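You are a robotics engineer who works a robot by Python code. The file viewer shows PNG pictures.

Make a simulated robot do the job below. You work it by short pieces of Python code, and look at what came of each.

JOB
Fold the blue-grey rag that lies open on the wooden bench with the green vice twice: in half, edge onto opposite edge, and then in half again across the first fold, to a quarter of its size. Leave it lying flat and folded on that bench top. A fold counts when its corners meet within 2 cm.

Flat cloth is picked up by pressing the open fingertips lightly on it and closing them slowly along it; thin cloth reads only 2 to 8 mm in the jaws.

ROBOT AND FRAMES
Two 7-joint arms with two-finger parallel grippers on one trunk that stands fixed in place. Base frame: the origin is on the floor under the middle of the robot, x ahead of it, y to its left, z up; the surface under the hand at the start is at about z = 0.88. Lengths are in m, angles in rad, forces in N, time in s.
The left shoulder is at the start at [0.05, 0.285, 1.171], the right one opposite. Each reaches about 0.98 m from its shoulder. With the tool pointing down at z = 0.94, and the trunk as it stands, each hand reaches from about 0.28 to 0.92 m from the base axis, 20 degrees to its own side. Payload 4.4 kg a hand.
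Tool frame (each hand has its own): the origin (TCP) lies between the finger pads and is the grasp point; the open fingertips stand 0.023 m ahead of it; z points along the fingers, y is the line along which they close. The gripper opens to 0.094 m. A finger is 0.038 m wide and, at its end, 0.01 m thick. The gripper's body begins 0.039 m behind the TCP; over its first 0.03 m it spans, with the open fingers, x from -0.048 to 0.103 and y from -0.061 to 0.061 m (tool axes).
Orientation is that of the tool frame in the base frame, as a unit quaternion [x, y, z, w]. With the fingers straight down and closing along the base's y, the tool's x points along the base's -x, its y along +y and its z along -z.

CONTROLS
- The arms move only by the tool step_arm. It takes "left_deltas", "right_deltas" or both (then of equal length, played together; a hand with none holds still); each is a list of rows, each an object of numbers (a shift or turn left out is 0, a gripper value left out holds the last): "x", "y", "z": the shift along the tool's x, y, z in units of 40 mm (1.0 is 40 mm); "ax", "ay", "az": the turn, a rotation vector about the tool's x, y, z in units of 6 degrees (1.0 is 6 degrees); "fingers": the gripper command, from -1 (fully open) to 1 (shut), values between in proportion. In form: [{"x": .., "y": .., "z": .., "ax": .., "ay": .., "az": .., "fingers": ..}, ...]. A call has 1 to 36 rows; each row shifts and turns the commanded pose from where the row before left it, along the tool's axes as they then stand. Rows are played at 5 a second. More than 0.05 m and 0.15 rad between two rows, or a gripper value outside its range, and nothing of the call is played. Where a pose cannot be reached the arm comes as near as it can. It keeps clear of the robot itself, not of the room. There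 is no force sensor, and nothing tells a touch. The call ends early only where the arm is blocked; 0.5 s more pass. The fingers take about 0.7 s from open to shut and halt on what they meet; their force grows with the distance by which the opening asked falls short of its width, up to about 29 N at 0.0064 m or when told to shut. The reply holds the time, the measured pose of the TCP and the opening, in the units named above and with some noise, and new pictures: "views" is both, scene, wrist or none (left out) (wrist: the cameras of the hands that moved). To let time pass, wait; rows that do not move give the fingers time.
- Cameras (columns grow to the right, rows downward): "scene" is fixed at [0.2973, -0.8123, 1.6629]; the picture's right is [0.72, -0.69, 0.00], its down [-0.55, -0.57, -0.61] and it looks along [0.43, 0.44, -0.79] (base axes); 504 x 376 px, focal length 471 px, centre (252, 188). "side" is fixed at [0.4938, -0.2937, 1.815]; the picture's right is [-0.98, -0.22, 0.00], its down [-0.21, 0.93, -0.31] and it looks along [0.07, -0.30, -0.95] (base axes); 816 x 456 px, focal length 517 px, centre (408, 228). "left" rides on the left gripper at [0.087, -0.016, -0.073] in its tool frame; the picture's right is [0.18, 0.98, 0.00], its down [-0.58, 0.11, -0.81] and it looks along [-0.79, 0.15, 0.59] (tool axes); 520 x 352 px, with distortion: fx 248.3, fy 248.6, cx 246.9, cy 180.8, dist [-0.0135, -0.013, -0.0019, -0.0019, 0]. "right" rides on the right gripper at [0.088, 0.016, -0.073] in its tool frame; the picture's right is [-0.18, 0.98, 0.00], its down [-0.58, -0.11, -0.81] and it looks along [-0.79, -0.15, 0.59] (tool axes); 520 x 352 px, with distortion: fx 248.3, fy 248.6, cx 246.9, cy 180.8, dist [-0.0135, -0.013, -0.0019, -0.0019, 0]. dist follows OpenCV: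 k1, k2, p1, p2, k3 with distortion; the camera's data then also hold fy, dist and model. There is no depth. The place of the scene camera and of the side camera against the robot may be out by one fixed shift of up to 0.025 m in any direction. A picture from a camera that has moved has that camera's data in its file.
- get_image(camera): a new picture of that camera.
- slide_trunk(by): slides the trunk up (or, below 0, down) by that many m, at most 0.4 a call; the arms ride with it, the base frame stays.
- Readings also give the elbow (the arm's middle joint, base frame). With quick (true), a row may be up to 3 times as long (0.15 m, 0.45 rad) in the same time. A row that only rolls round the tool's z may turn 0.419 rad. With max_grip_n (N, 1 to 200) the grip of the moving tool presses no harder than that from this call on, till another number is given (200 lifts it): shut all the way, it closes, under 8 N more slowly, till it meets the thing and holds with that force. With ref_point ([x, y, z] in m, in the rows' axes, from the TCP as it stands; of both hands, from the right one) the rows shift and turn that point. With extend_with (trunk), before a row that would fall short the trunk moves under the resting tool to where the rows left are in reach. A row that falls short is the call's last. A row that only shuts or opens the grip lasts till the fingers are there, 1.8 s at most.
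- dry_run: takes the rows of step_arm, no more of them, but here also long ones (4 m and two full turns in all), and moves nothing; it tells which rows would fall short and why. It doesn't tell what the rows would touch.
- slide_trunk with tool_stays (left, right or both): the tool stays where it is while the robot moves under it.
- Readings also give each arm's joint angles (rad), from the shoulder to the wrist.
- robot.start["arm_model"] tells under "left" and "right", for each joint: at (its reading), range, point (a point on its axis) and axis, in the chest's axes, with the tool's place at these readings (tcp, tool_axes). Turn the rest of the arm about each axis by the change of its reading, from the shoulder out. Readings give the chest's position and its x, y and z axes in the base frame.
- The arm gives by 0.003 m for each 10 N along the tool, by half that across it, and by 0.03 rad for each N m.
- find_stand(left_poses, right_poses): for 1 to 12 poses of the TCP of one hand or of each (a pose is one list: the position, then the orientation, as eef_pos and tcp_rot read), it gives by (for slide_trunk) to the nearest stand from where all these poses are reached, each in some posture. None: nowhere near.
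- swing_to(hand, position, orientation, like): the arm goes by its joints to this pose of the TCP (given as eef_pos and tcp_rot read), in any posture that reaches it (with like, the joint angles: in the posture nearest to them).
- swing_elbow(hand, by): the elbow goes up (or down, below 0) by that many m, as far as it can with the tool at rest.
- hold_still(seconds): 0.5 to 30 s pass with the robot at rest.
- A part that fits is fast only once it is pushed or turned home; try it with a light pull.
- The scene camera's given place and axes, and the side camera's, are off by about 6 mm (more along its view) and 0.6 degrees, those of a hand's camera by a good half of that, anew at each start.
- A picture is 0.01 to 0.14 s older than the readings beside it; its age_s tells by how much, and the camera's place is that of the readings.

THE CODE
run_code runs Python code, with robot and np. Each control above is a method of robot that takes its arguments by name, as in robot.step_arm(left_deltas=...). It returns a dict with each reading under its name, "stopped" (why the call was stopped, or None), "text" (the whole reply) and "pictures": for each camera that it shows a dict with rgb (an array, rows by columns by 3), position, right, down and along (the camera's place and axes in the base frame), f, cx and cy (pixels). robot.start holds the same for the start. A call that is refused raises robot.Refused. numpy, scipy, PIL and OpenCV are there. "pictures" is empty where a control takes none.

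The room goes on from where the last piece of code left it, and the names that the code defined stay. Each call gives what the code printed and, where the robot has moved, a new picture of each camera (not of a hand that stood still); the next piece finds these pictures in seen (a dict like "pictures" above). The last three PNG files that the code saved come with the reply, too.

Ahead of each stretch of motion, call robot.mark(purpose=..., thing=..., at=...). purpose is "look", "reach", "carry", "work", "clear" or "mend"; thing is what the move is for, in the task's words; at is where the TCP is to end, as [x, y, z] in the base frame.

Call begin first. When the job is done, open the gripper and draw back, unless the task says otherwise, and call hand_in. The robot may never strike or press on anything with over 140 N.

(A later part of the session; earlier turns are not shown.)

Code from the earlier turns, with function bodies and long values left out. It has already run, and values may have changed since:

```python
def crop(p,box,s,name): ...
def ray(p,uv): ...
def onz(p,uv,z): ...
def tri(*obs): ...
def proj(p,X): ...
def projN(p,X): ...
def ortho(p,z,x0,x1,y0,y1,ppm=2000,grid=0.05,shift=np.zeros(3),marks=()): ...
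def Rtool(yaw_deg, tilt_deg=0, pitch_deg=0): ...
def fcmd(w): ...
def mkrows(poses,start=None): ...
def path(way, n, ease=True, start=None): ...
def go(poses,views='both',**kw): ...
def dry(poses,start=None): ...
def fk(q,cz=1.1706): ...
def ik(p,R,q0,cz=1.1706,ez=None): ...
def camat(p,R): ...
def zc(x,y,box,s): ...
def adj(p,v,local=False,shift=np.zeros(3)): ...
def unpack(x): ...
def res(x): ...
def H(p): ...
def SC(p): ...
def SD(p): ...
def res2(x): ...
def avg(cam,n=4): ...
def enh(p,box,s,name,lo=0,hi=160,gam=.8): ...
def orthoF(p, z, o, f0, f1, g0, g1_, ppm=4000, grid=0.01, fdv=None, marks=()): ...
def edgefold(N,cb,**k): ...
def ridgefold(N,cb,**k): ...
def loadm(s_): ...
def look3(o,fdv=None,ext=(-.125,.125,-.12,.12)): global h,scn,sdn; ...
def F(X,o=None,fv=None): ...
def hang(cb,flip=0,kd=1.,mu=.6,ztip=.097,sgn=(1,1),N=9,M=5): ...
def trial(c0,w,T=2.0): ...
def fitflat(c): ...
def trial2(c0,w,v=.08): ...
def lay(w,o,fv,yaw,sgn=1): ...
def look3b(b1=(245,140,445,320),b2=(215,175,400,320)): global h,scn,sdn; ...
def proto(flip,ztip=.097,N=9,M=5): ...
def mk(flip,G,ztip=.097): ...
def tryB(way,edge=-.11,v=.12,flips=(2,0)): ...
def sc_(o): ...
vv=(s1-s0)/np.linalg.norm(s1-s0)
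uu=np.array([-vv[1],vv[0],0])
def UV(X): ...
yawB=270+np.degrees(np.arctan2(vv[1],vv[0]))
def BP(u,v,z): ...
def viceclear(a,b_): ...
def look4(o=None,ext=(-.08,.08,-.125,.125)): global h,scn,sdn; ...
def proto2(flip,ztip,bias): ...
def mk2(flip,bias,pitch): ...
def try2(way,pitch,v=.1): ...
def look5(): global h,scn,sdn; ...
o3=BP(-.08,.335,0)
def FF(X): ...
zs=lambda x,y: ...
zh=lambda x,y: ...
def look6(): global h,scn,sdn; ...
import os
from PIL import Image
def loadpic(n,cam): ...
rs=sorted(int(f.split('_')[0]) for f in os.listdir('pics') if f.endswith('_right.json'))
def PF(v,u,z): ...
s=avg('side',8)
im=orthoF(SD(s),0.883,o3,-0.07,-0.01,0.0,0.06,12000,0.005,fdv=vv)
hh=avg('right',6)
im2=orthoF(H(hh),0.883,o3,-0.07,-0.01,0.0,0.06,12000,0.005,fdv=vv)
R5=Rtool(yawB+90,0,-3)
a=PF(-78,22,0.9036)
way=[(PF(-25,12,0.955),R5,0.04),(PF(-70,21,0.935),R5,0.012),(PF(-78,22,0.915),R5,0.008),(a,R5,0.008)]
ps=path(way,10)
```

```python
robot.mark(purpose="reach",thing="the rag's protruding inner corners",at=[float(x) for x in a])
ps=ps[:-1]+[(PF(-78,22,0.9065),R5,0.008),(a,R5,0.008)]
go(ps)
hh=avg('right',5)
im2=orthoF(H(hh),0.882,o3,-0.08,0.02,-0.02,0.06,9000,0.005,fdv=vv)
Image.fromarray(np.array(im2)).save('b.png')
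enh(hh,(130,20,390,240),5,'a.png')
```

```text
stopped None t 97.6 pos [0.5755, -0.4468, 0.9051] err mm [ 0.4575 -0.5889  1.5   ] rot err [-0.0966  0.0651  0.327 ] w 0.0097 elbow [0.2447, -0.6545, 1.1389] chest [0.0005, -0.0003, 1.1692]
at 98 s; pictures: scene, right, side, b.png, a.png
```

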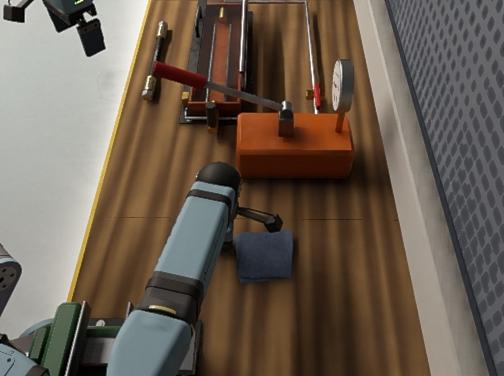

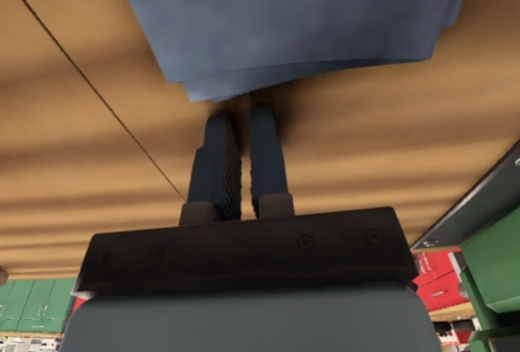

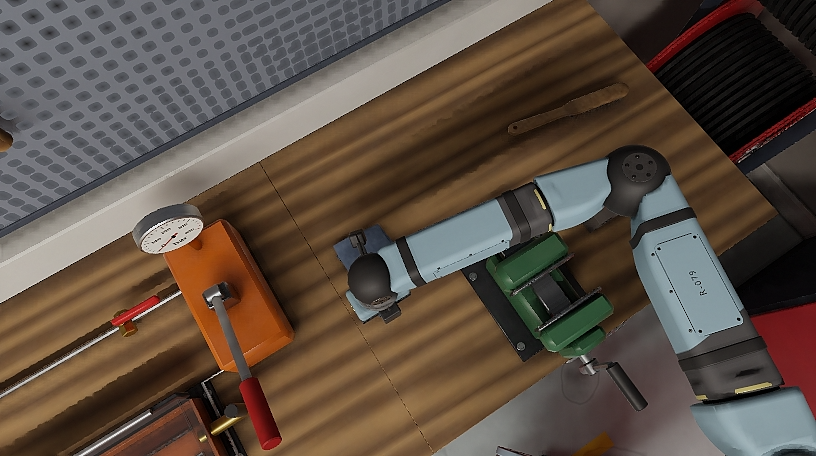

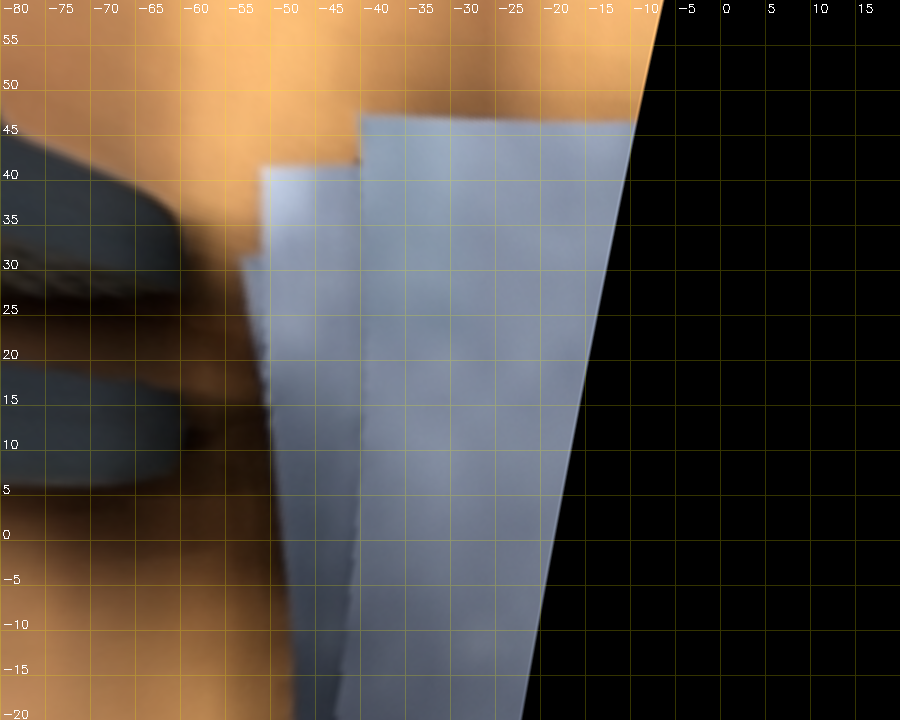

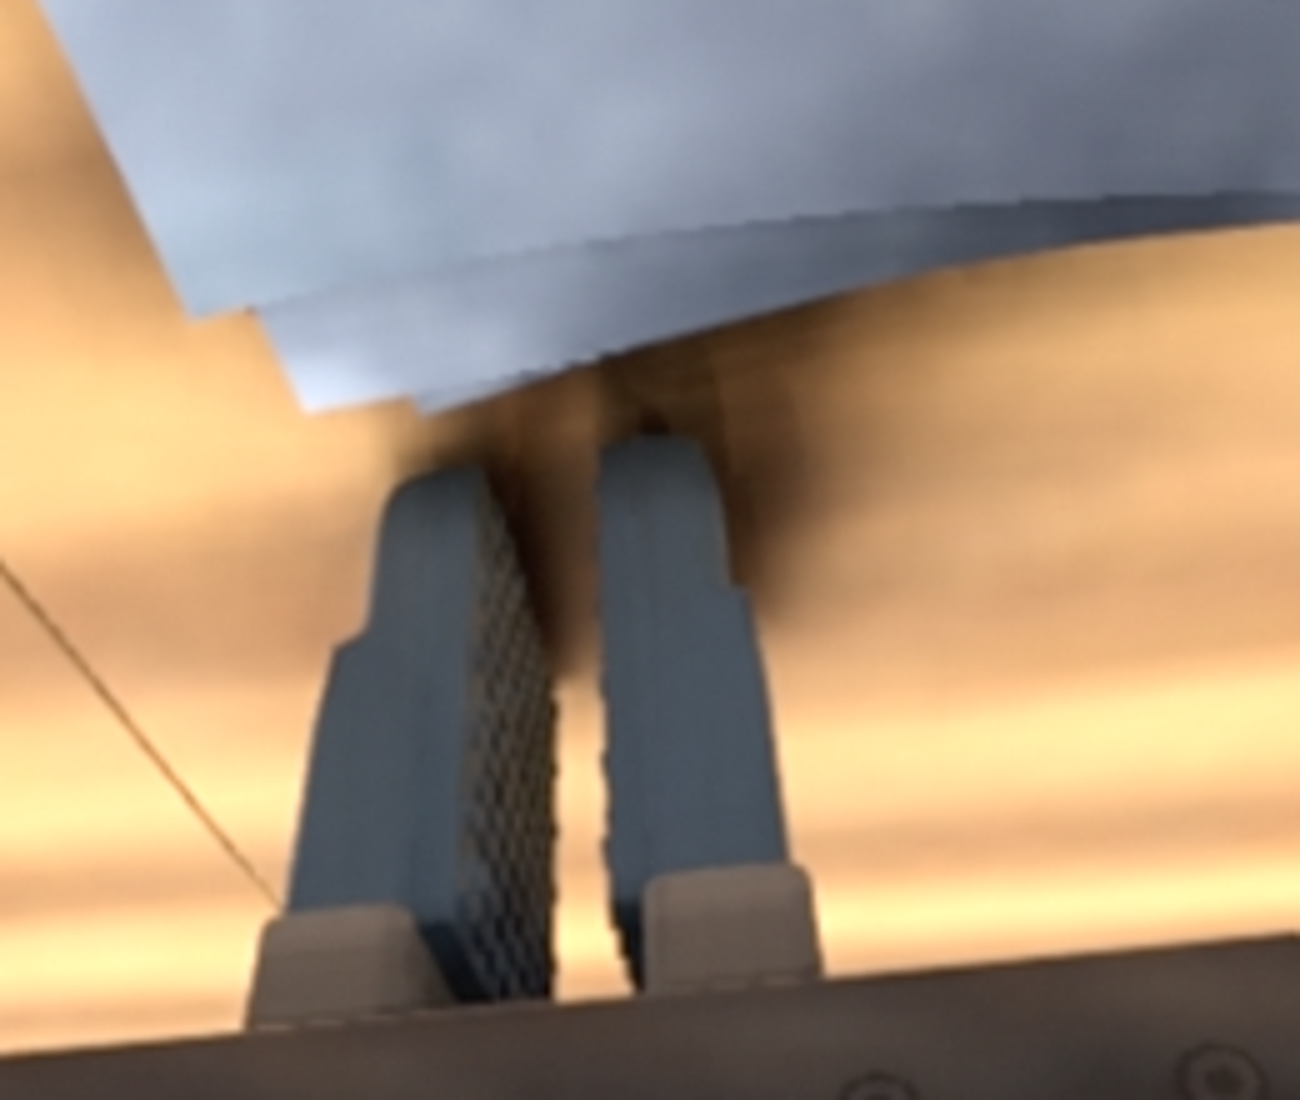

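```python
b=PF(-62.5,22,0.9042)
robot.mark(purpose="work",thing="square up the rag's corners",at=[float(x) for x in b])
ps=[(PF(v,22,0.9042),R5,0.008) for v in (-76,-73,-70.5,-68,-66,-64,-62.5)]
go(ps)
def lookc():
    global hh
    hh=avg('right',5)
    im2=orthoF(H(hh),0.882,o3,-0.08,0.02,-0.02,0.06,9000,0.005,fdv=vv)
    Image.fromarray(np.array(im2)).save('b.png')
    enh(hh,(130,0,390,200),5,'a.png')
    sc_n=avg('scene',5)
    enh(sc_n,(220,215,310,295),10,'c.png')
lookc()
```

```text
stopped None t 99.7 pos [0.5865, -0.4573, 0.9045] err mm [ 0.5386 -0.0877  0.3   ] rot err [0.0036 0.0188 0.1129] w 0.0089 elbow [0.2449, -0.6551, 1.1367] chest [0.0003, -0.0003, 1.1693]
at 100 s; pictures: scene, right, side, b.png, a.png, c.png
```

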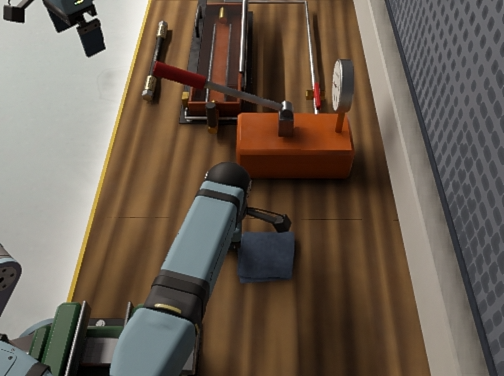

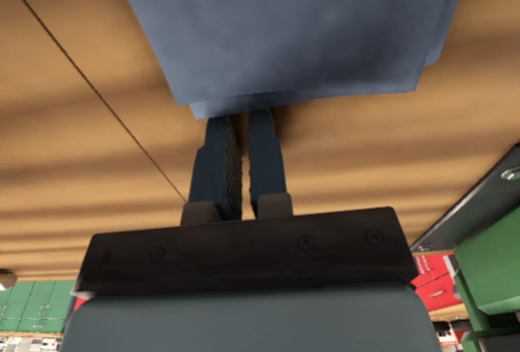

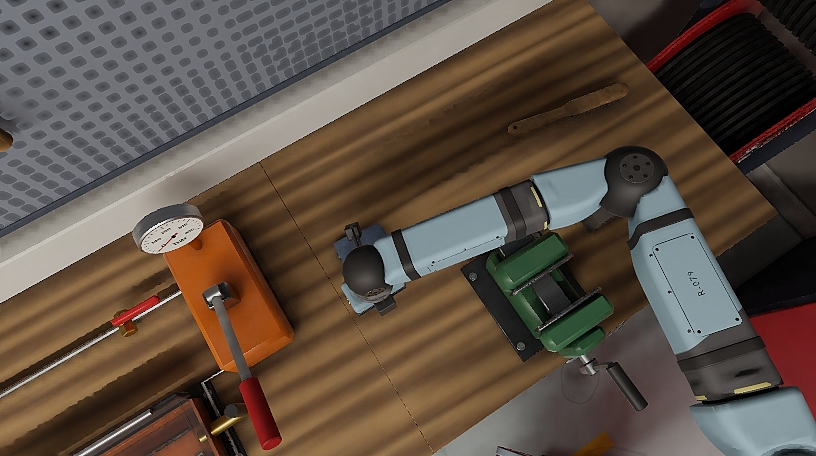

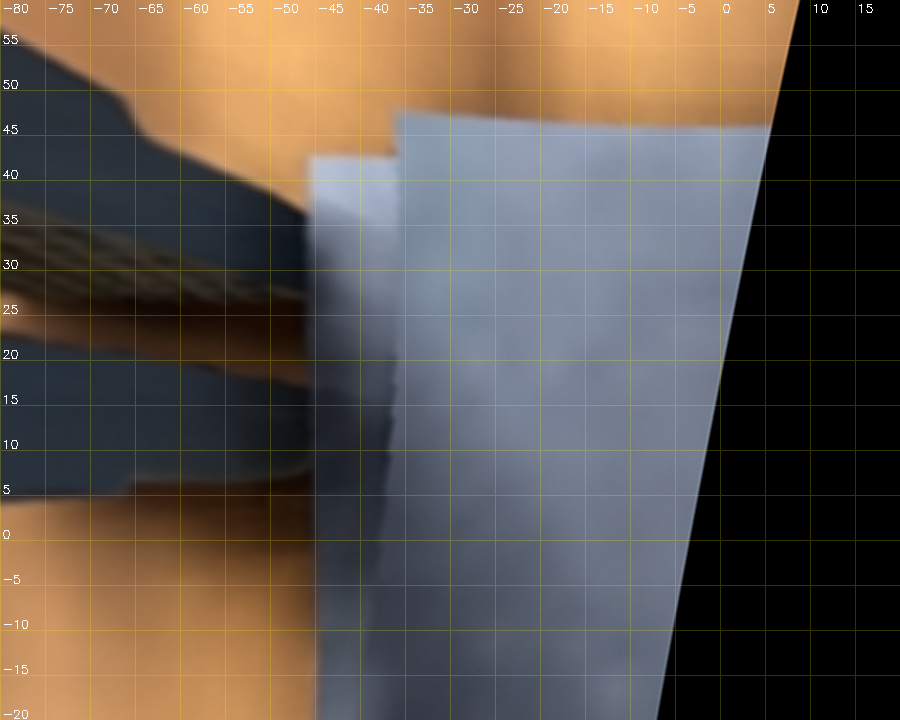

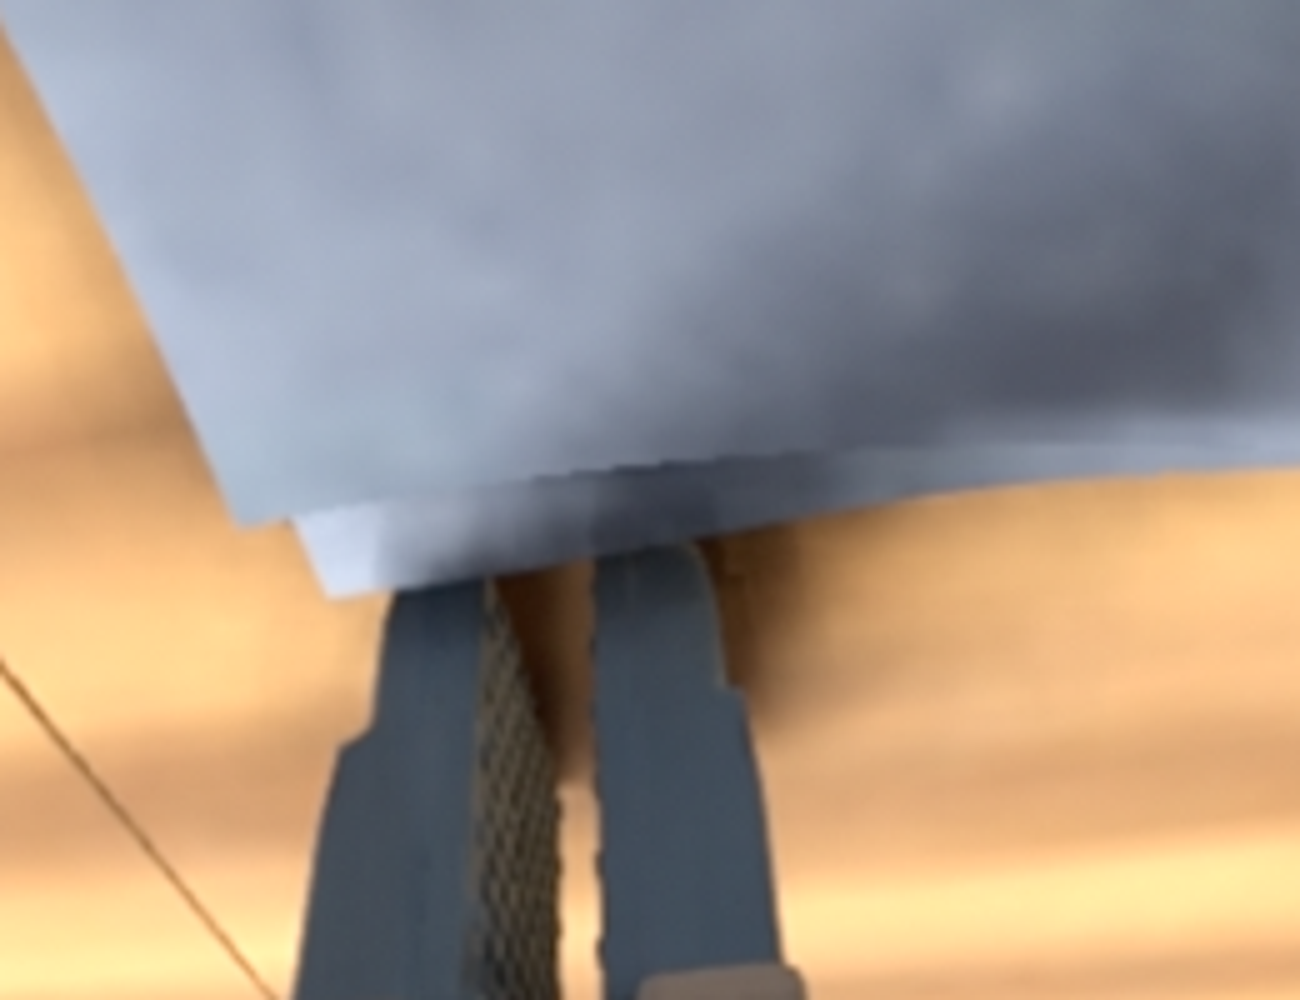

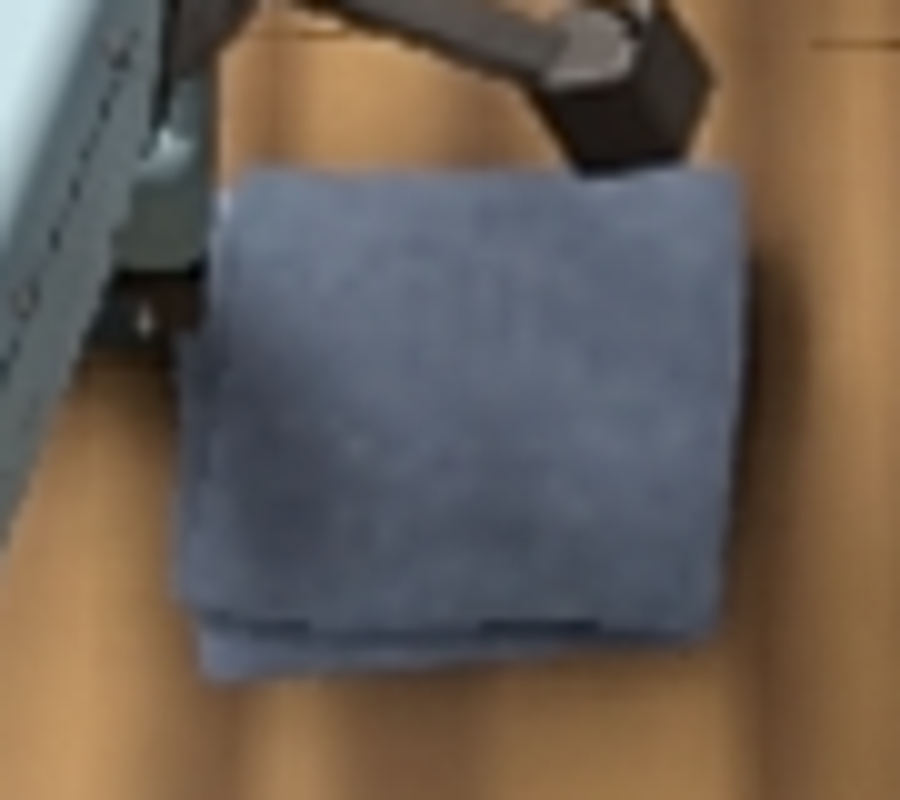

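```python
R4=Rtool(yawB+90)
c=PF(-28,67,0.9047)
way=[(PF(-67,23,0.908),R5,0.008),(PF(-64,38,0.920),R5,0.008),(PF(-44,62,0.921),R4,0.008),(PF(-30,67,0.912),R4,0.008),(c,R4,0.008)]
ps=[(PF(-65,22,0.9052),R5,0.008)]+path(way,9,start=(PF(-65,22,0.9052),R5,0.008))
for q in ps: print(np.round(FF(q[0]),1),round(q[2],4))
```

```text
Traceback (most recent call last):
  File "code74", line 4, in <module>
    ps=[(PF(-65,22,0.9052),R5,0.008)]+path(way,9,start=(PF(-65,22,0.9052),R5,0.008))
                                      ~~~~^^^^^^^^^^^^^^^^^^^^^^^^^^^^^^^^^^^^^^^^^^
  File "code4", line 17, in path
    P=np.array([st['p']]+[np.array(w[0],float) for w in way]); Rs=Rot.concatenate([st['R']]+[w[1] for w in way]); W=[st['w']]+[w[2] for w in way]
                ~~^^^^^
TypeError: tuple indices must be integers or slices, not str
at 100 s; pictures: none, as the robot has not moved
```

```python
st=dict(p=PF(-65,22,0.9052),R=R5,w=0.008)
ps=[(st['p'],R5,0.008)]+path(way,9,start=st)
for q in ps: print(np.round(FF(q[0]),1),round(q[2],4))
```

```text
[-65.   22.   25.2] 0.008
[-67.6  23.9  29.4] 0.008
[-67.3  30.4  36. ] 0.008
[-63.4  38.9  40.1] 0.008
[-57.6  46.7  40.6] 0.008
[-50.6  55.   40.9] 0.008
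[-43.7  62.3  41. ] 0.008
[-34.3  66.3  36.5] 0.008
[-29.3  67.1  30.3] 0.008
[-28.   67.   24.7] 0.008
at 100 s; pictures: none, as the robot has not moved
```

```python
robot.mark(purpose="reach",thing="the rag's overhanging upper corners",at=[float(x) for x in c])
go(ps)
def lookd():
    global hh,sc_n,sd_n
    hh=avg('right',5); sc_n=avg('scene',6); sd_n=avg('side',5)
    im2=orthoF(H(hh),0.883,o3,-0.07,0.05,-0.075,0.075,6000,0.01,fdv=vv)
    im3=orthoF(SC(sc_n),0.883,o3,-0.07,0.075,-0.075,0.075,6000,0.01,fdv=vv)
    Image.fromarray(np.hstack([np.array(im2),np.array(im3)])).save('b.png')
    enh(hh,(180,0,480,200),4,'a.png')
lookd()
```

```text
stopped None t 102.1 pos [0.6419, -0.4497, 0.9045] err mm [-0.3039  0.2986 -0.2   ] rot err [0.0441 0.1058 0.2188] w 0.0085 elbow [0.2869, -0.63, 1.1332] chest [0.0004, -0.0003, 1.1693]
at 102 s; pictures: scene, right, side, b.png, a.png
```

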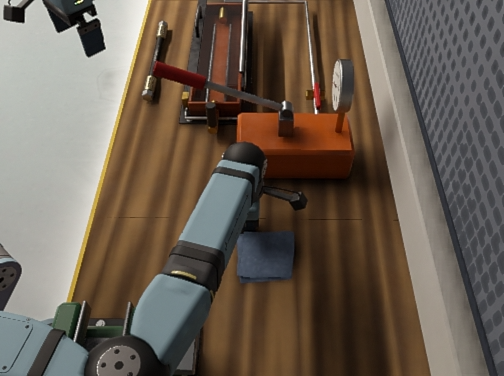

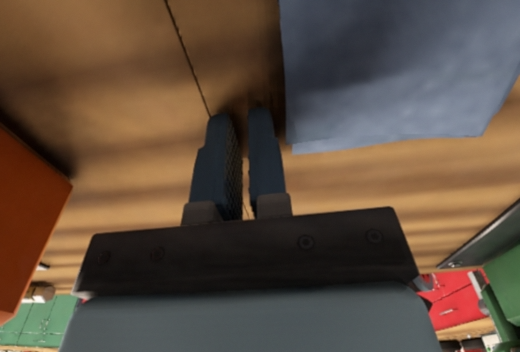

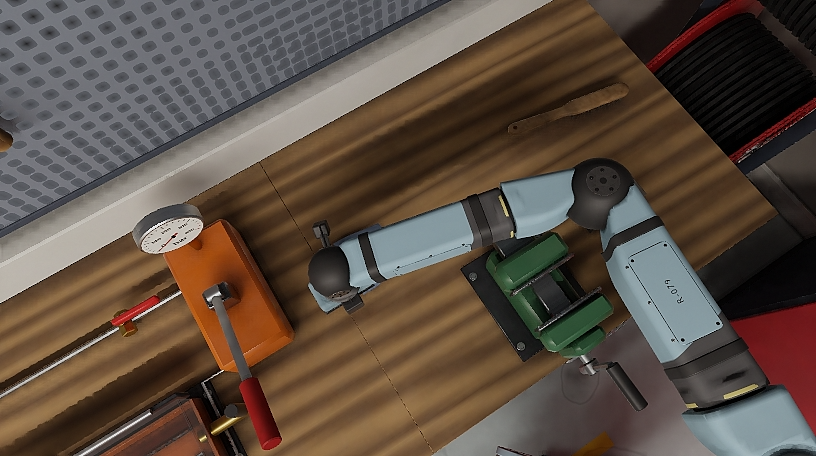

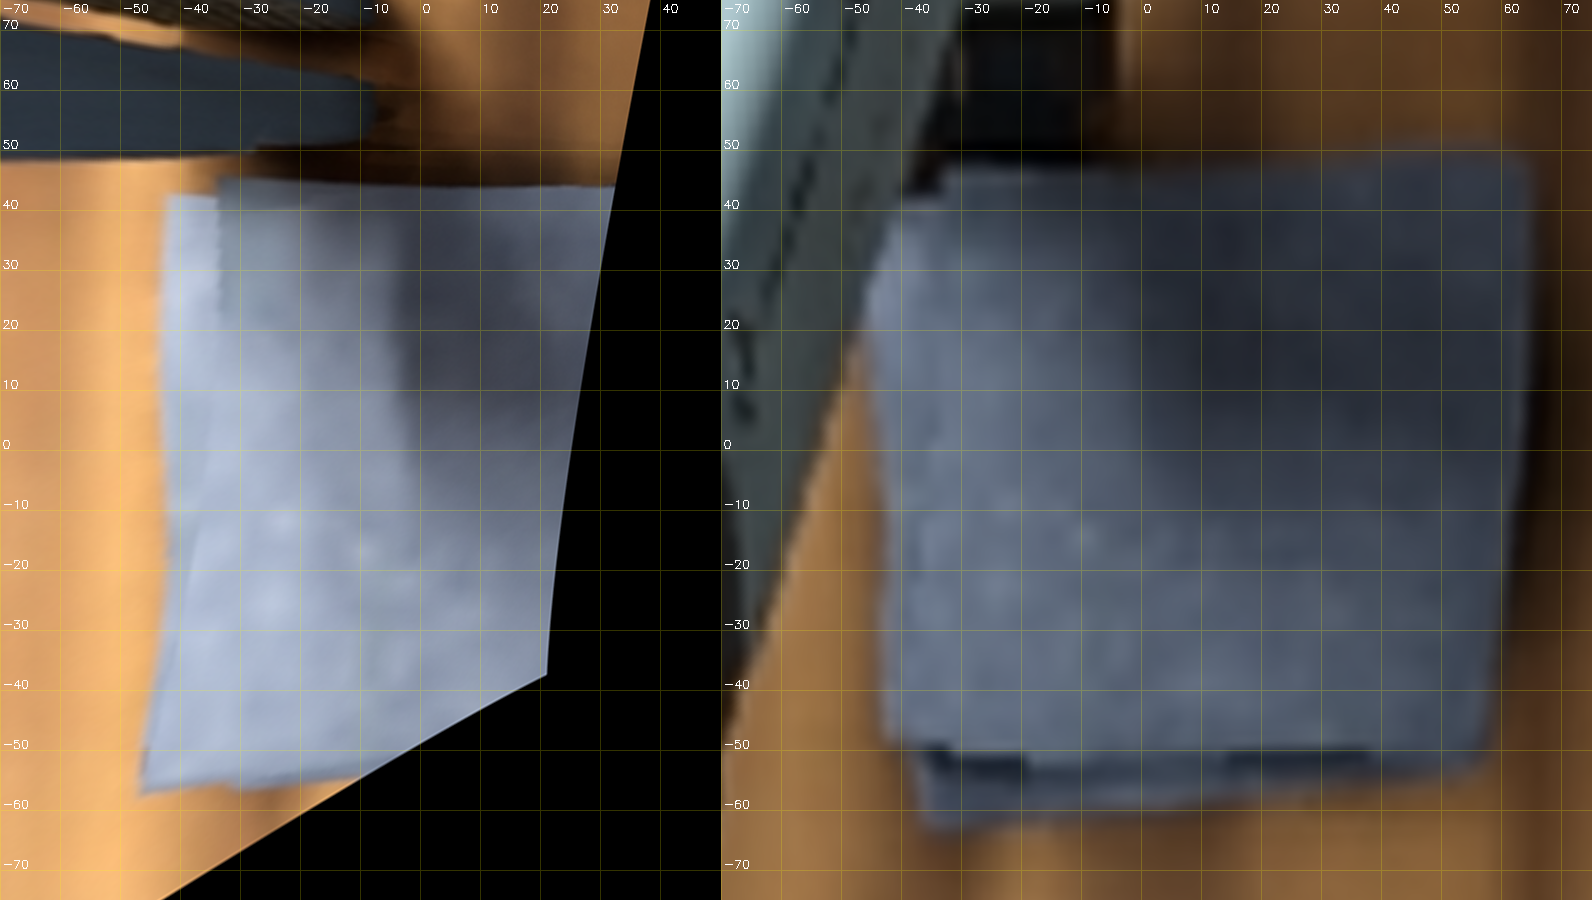

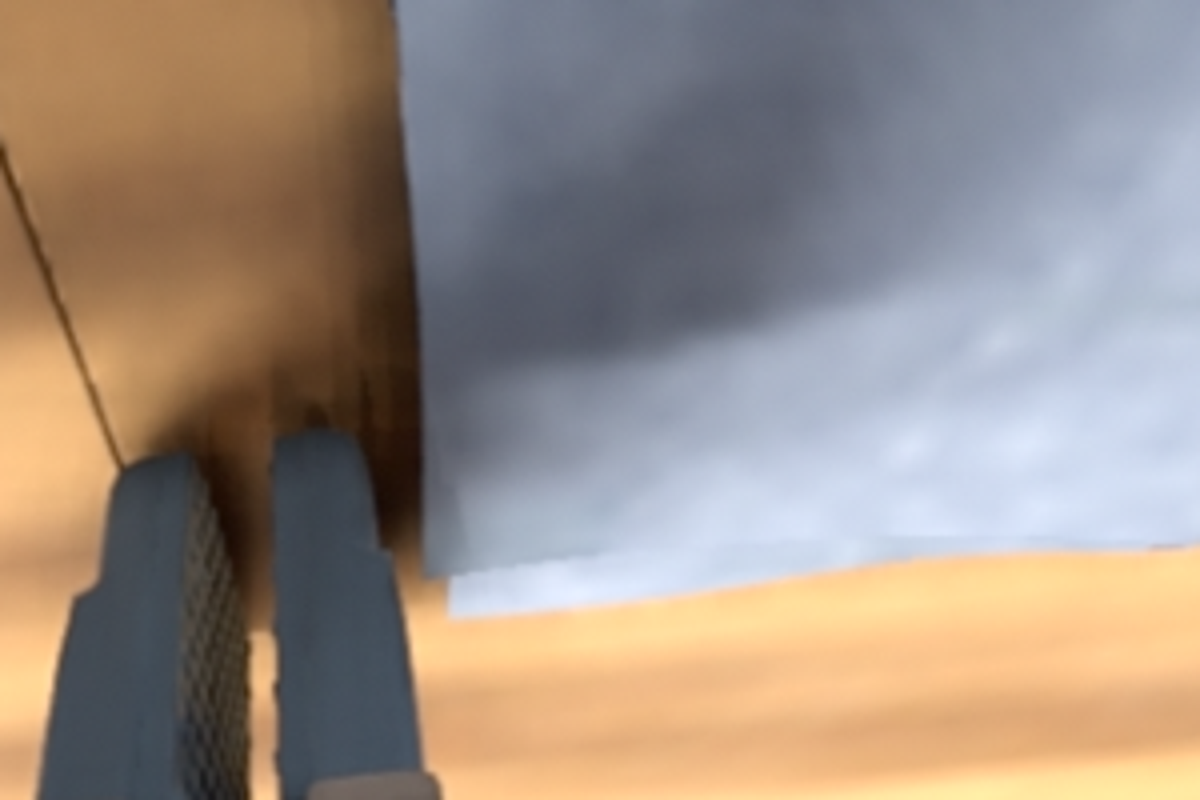

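```python
d=PF(-28,53,0.9047)
robot.mark(purpose="work",thing="square up the rag's corners",at=[float(x) for x in d])
ps=[(PF(-28,u,0.9047),R4,0.008) for u in (64,61,58.5,56.5,54.5,53)]
go(ps)
lookd()
```

```text
stopped None t 103.7 pos [0.6312, -0.4604, 0.9043] err mm [-1.0673 -0.5391 -0.4   ] rot err [0.0441 0.1058 0.2188] w 0.0085 elbow [0.2762, -0.637, 1.1317] chest [0.0003, -0.0003, 1.1693]
at 104 s; pictures: scene, right, side, b.png, a.png
```

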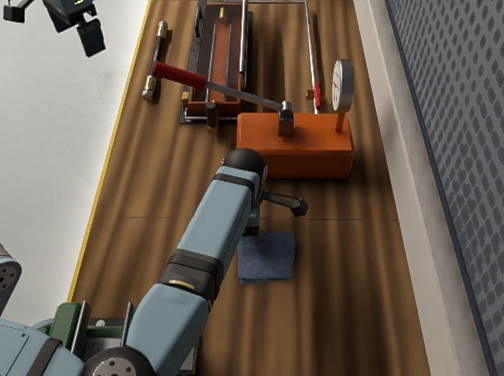

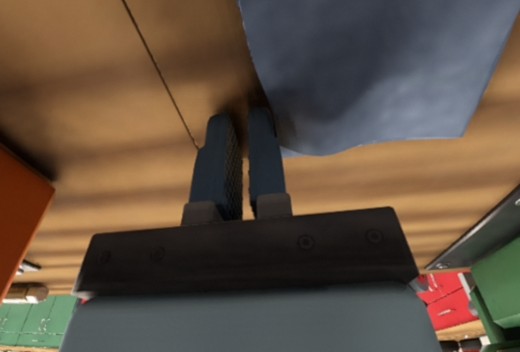

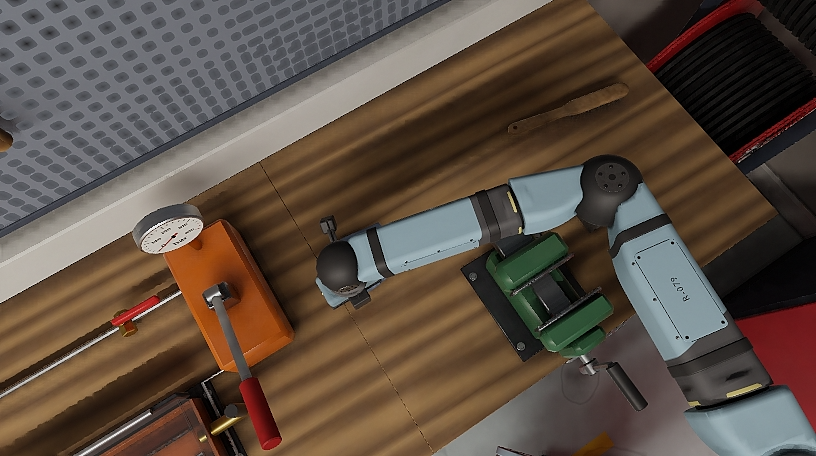

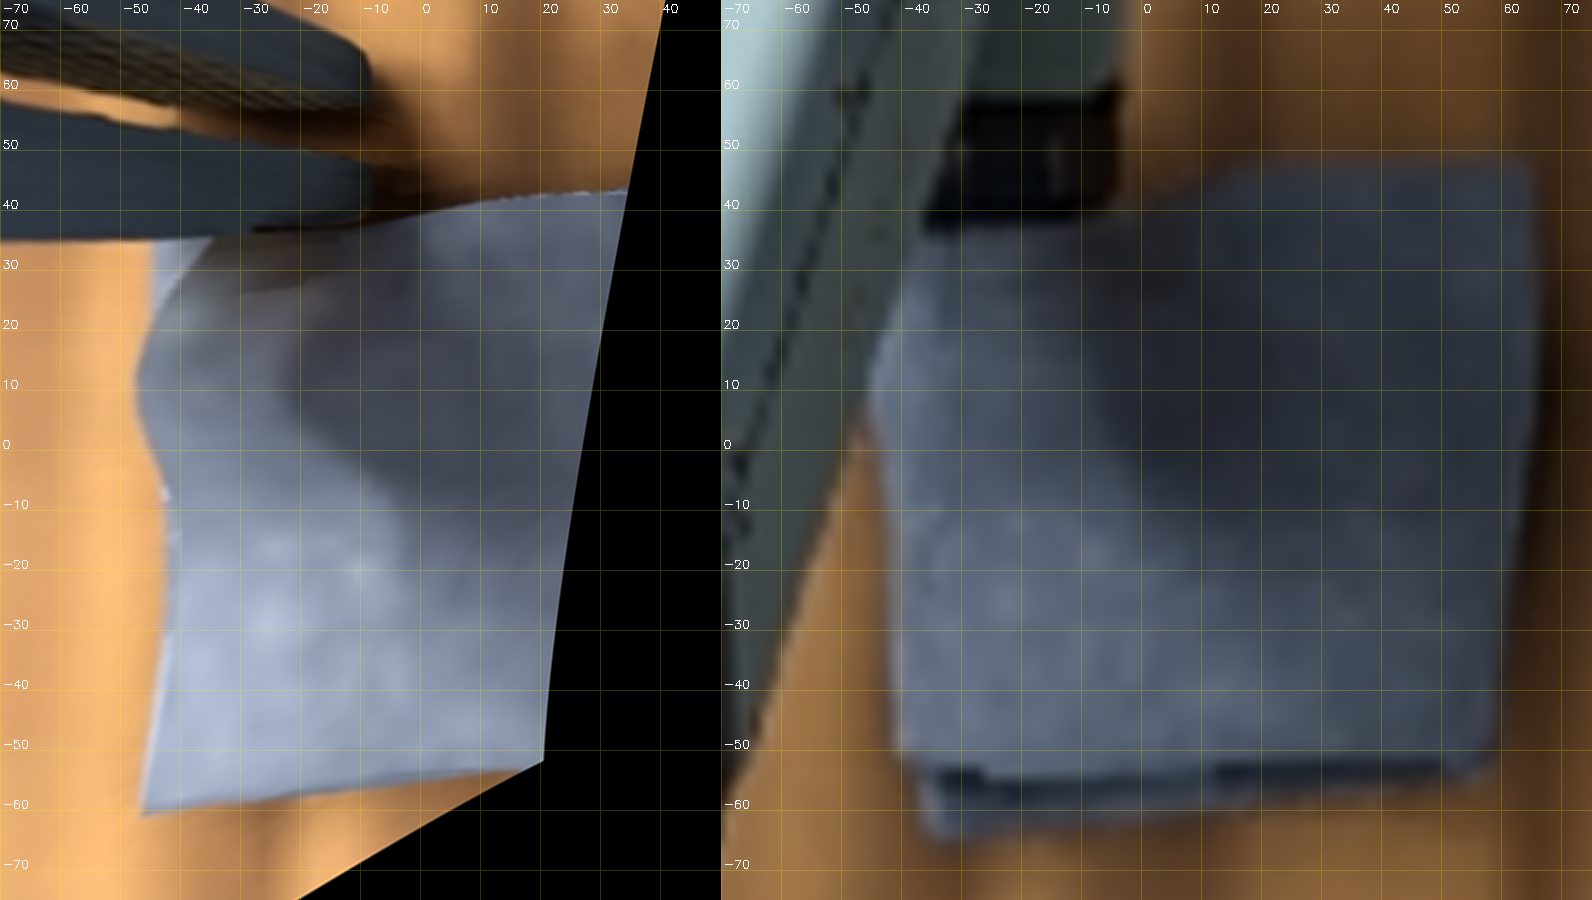

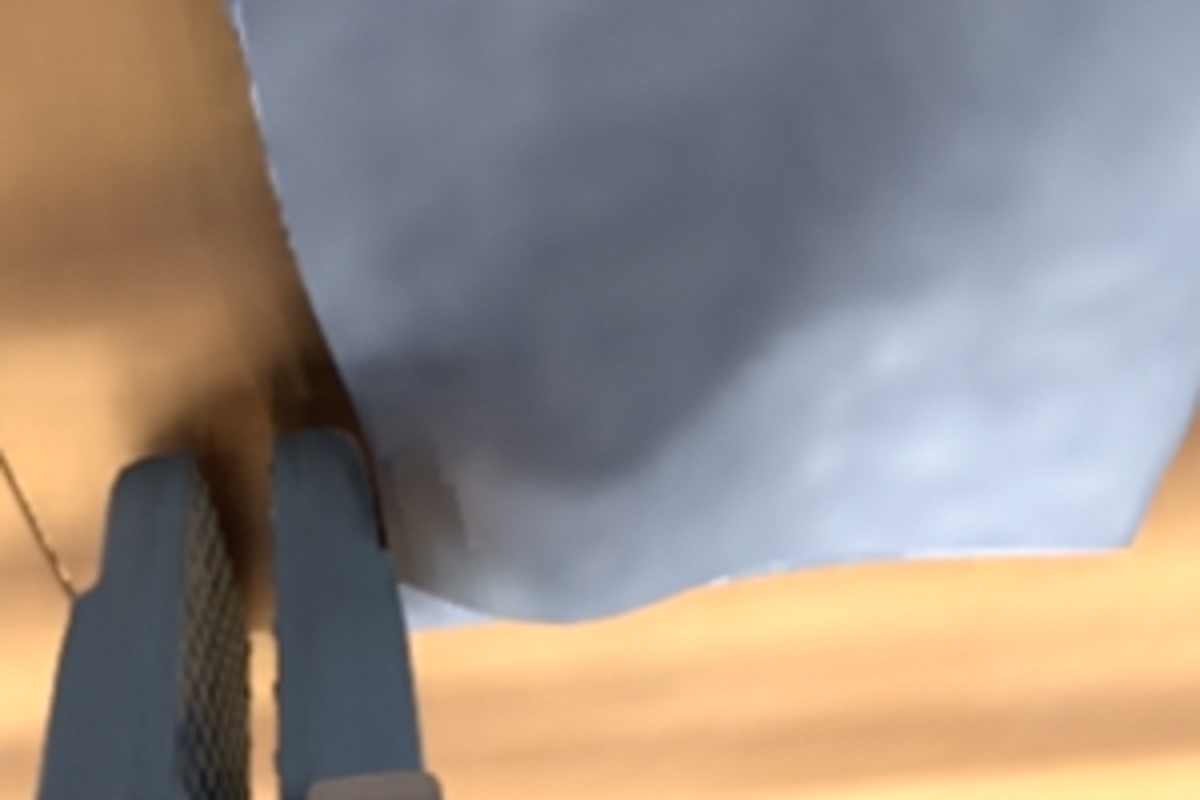

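```python
e=PF(-28,75,0.955)
robot.mark(purpose="clear",thing="the folded rag",at=[float(x) for x in e])
ps=[(PF(-28,56,0.9049),R4,0.008),(PF(-28,61,0.9065),R4,0.008),(PF(-28,67,0.914),R4,0.008),(PF(-28,72,0.929),R4,0.008),(PF(-28,74.5,0.945),R4,0.016),(e,R4,0.024)]
go(ps)
lookd()
```

```text
stopped None t 105.4 pos [0.6472, -0.4439, 0.955] err mm [-0.6819  0.463   0.    ] rot err [0.0441 0.1058 0.2188] w 0.0242 elbow [0.2928, -0.63, 1.1515] chest [-0.0004, 0.0003, 1.1736]
at 105 s; pictures: scene, right, side, b.png, a.png
```

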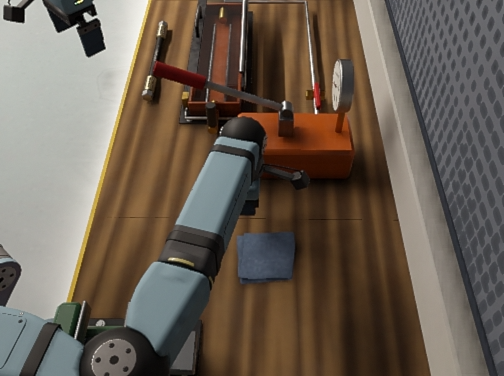

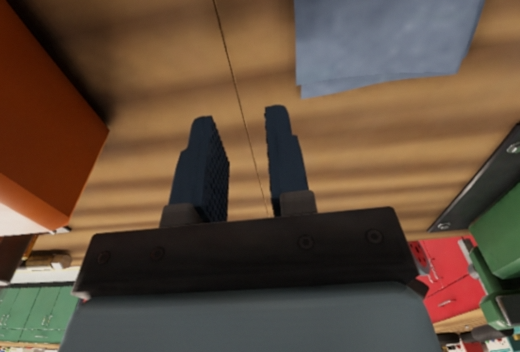

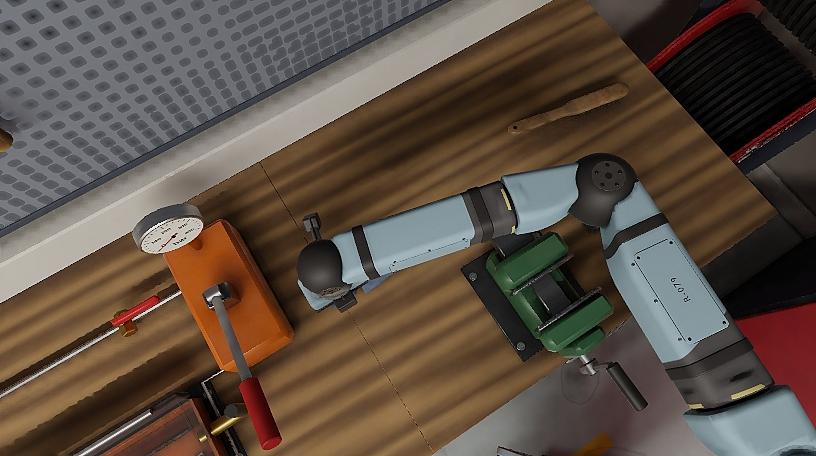

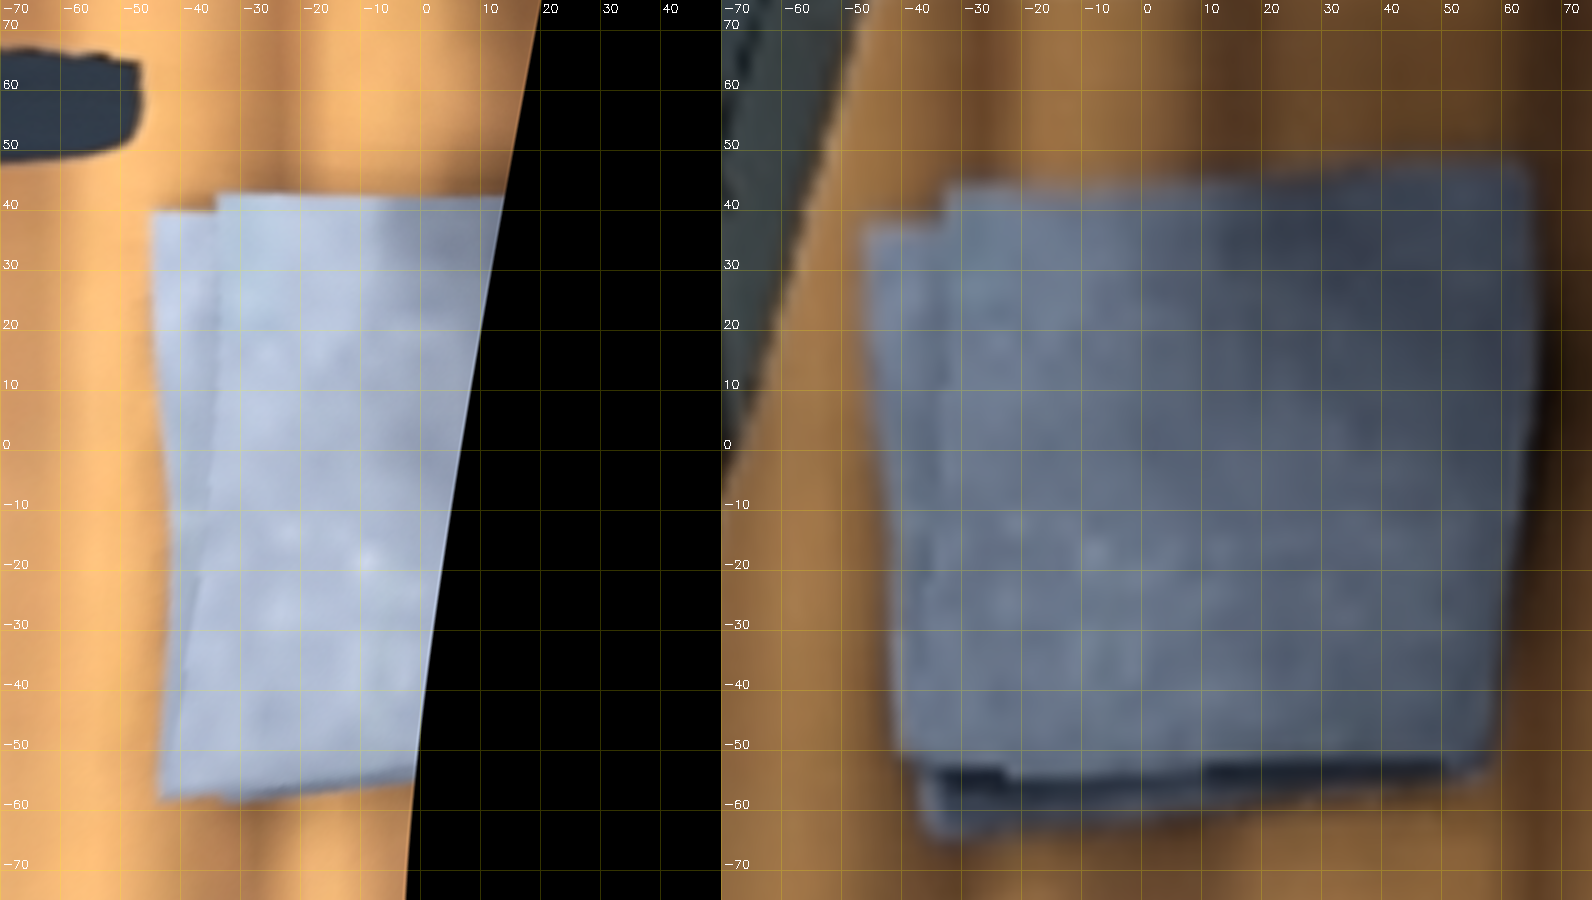

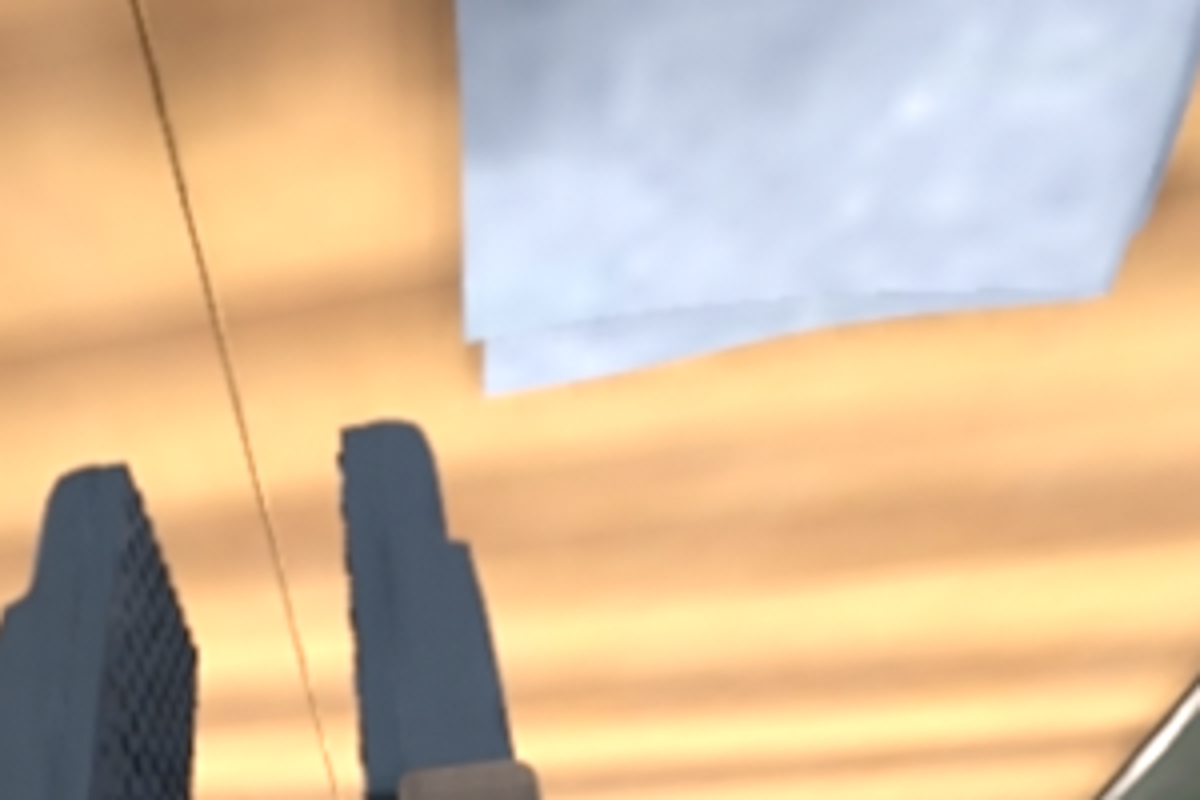

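```python
f=PF(-10,12,0.9074)
robot.mark(purpose="reach",thing="the rag's top layer near its open corner",at=[float(x) for x in f])
way=[(PF(-19,43,0.950),R4,0.024),(PF(-11,16,0.932),R4,0.024),(PF(-10,12,0.916),R4,0.024),(PF(-10,12,0.910),R4,0.024)]
ps=path(way,7)+[(f,R4,0.024)]
for q in ps: print(np.round(FF(q[0]),1),round(q[2],4))
go(ps)
lookd()
```

```text
[-25.7  66.8  74.6] 0.024
[-22.3  54.5  72.8] 0.024
[-18.2  40.4  69.2] 0.024
[-13.6  24.9  61.4] 0.024
[-10.9  15.4  50.8] 0.024
[-10.   12.1  38.1] 0.024
[-10.  12.  30.] 0.024
[-10.   12.   27.4] 0.024
stopped None t 107.3 pos [0.6147, -0.5019, 0.9098] err mm [-1.1474 -0.3811  2.4   ] rot err [0.0441 0.1058 0.2188] w 0.0242 elbow [0.2528, -0.6539, 1.1406] chest [-0.0008, -0.001, 1.1709]
at 107 s; pictures: scene, right, side, b.png, a.png
```

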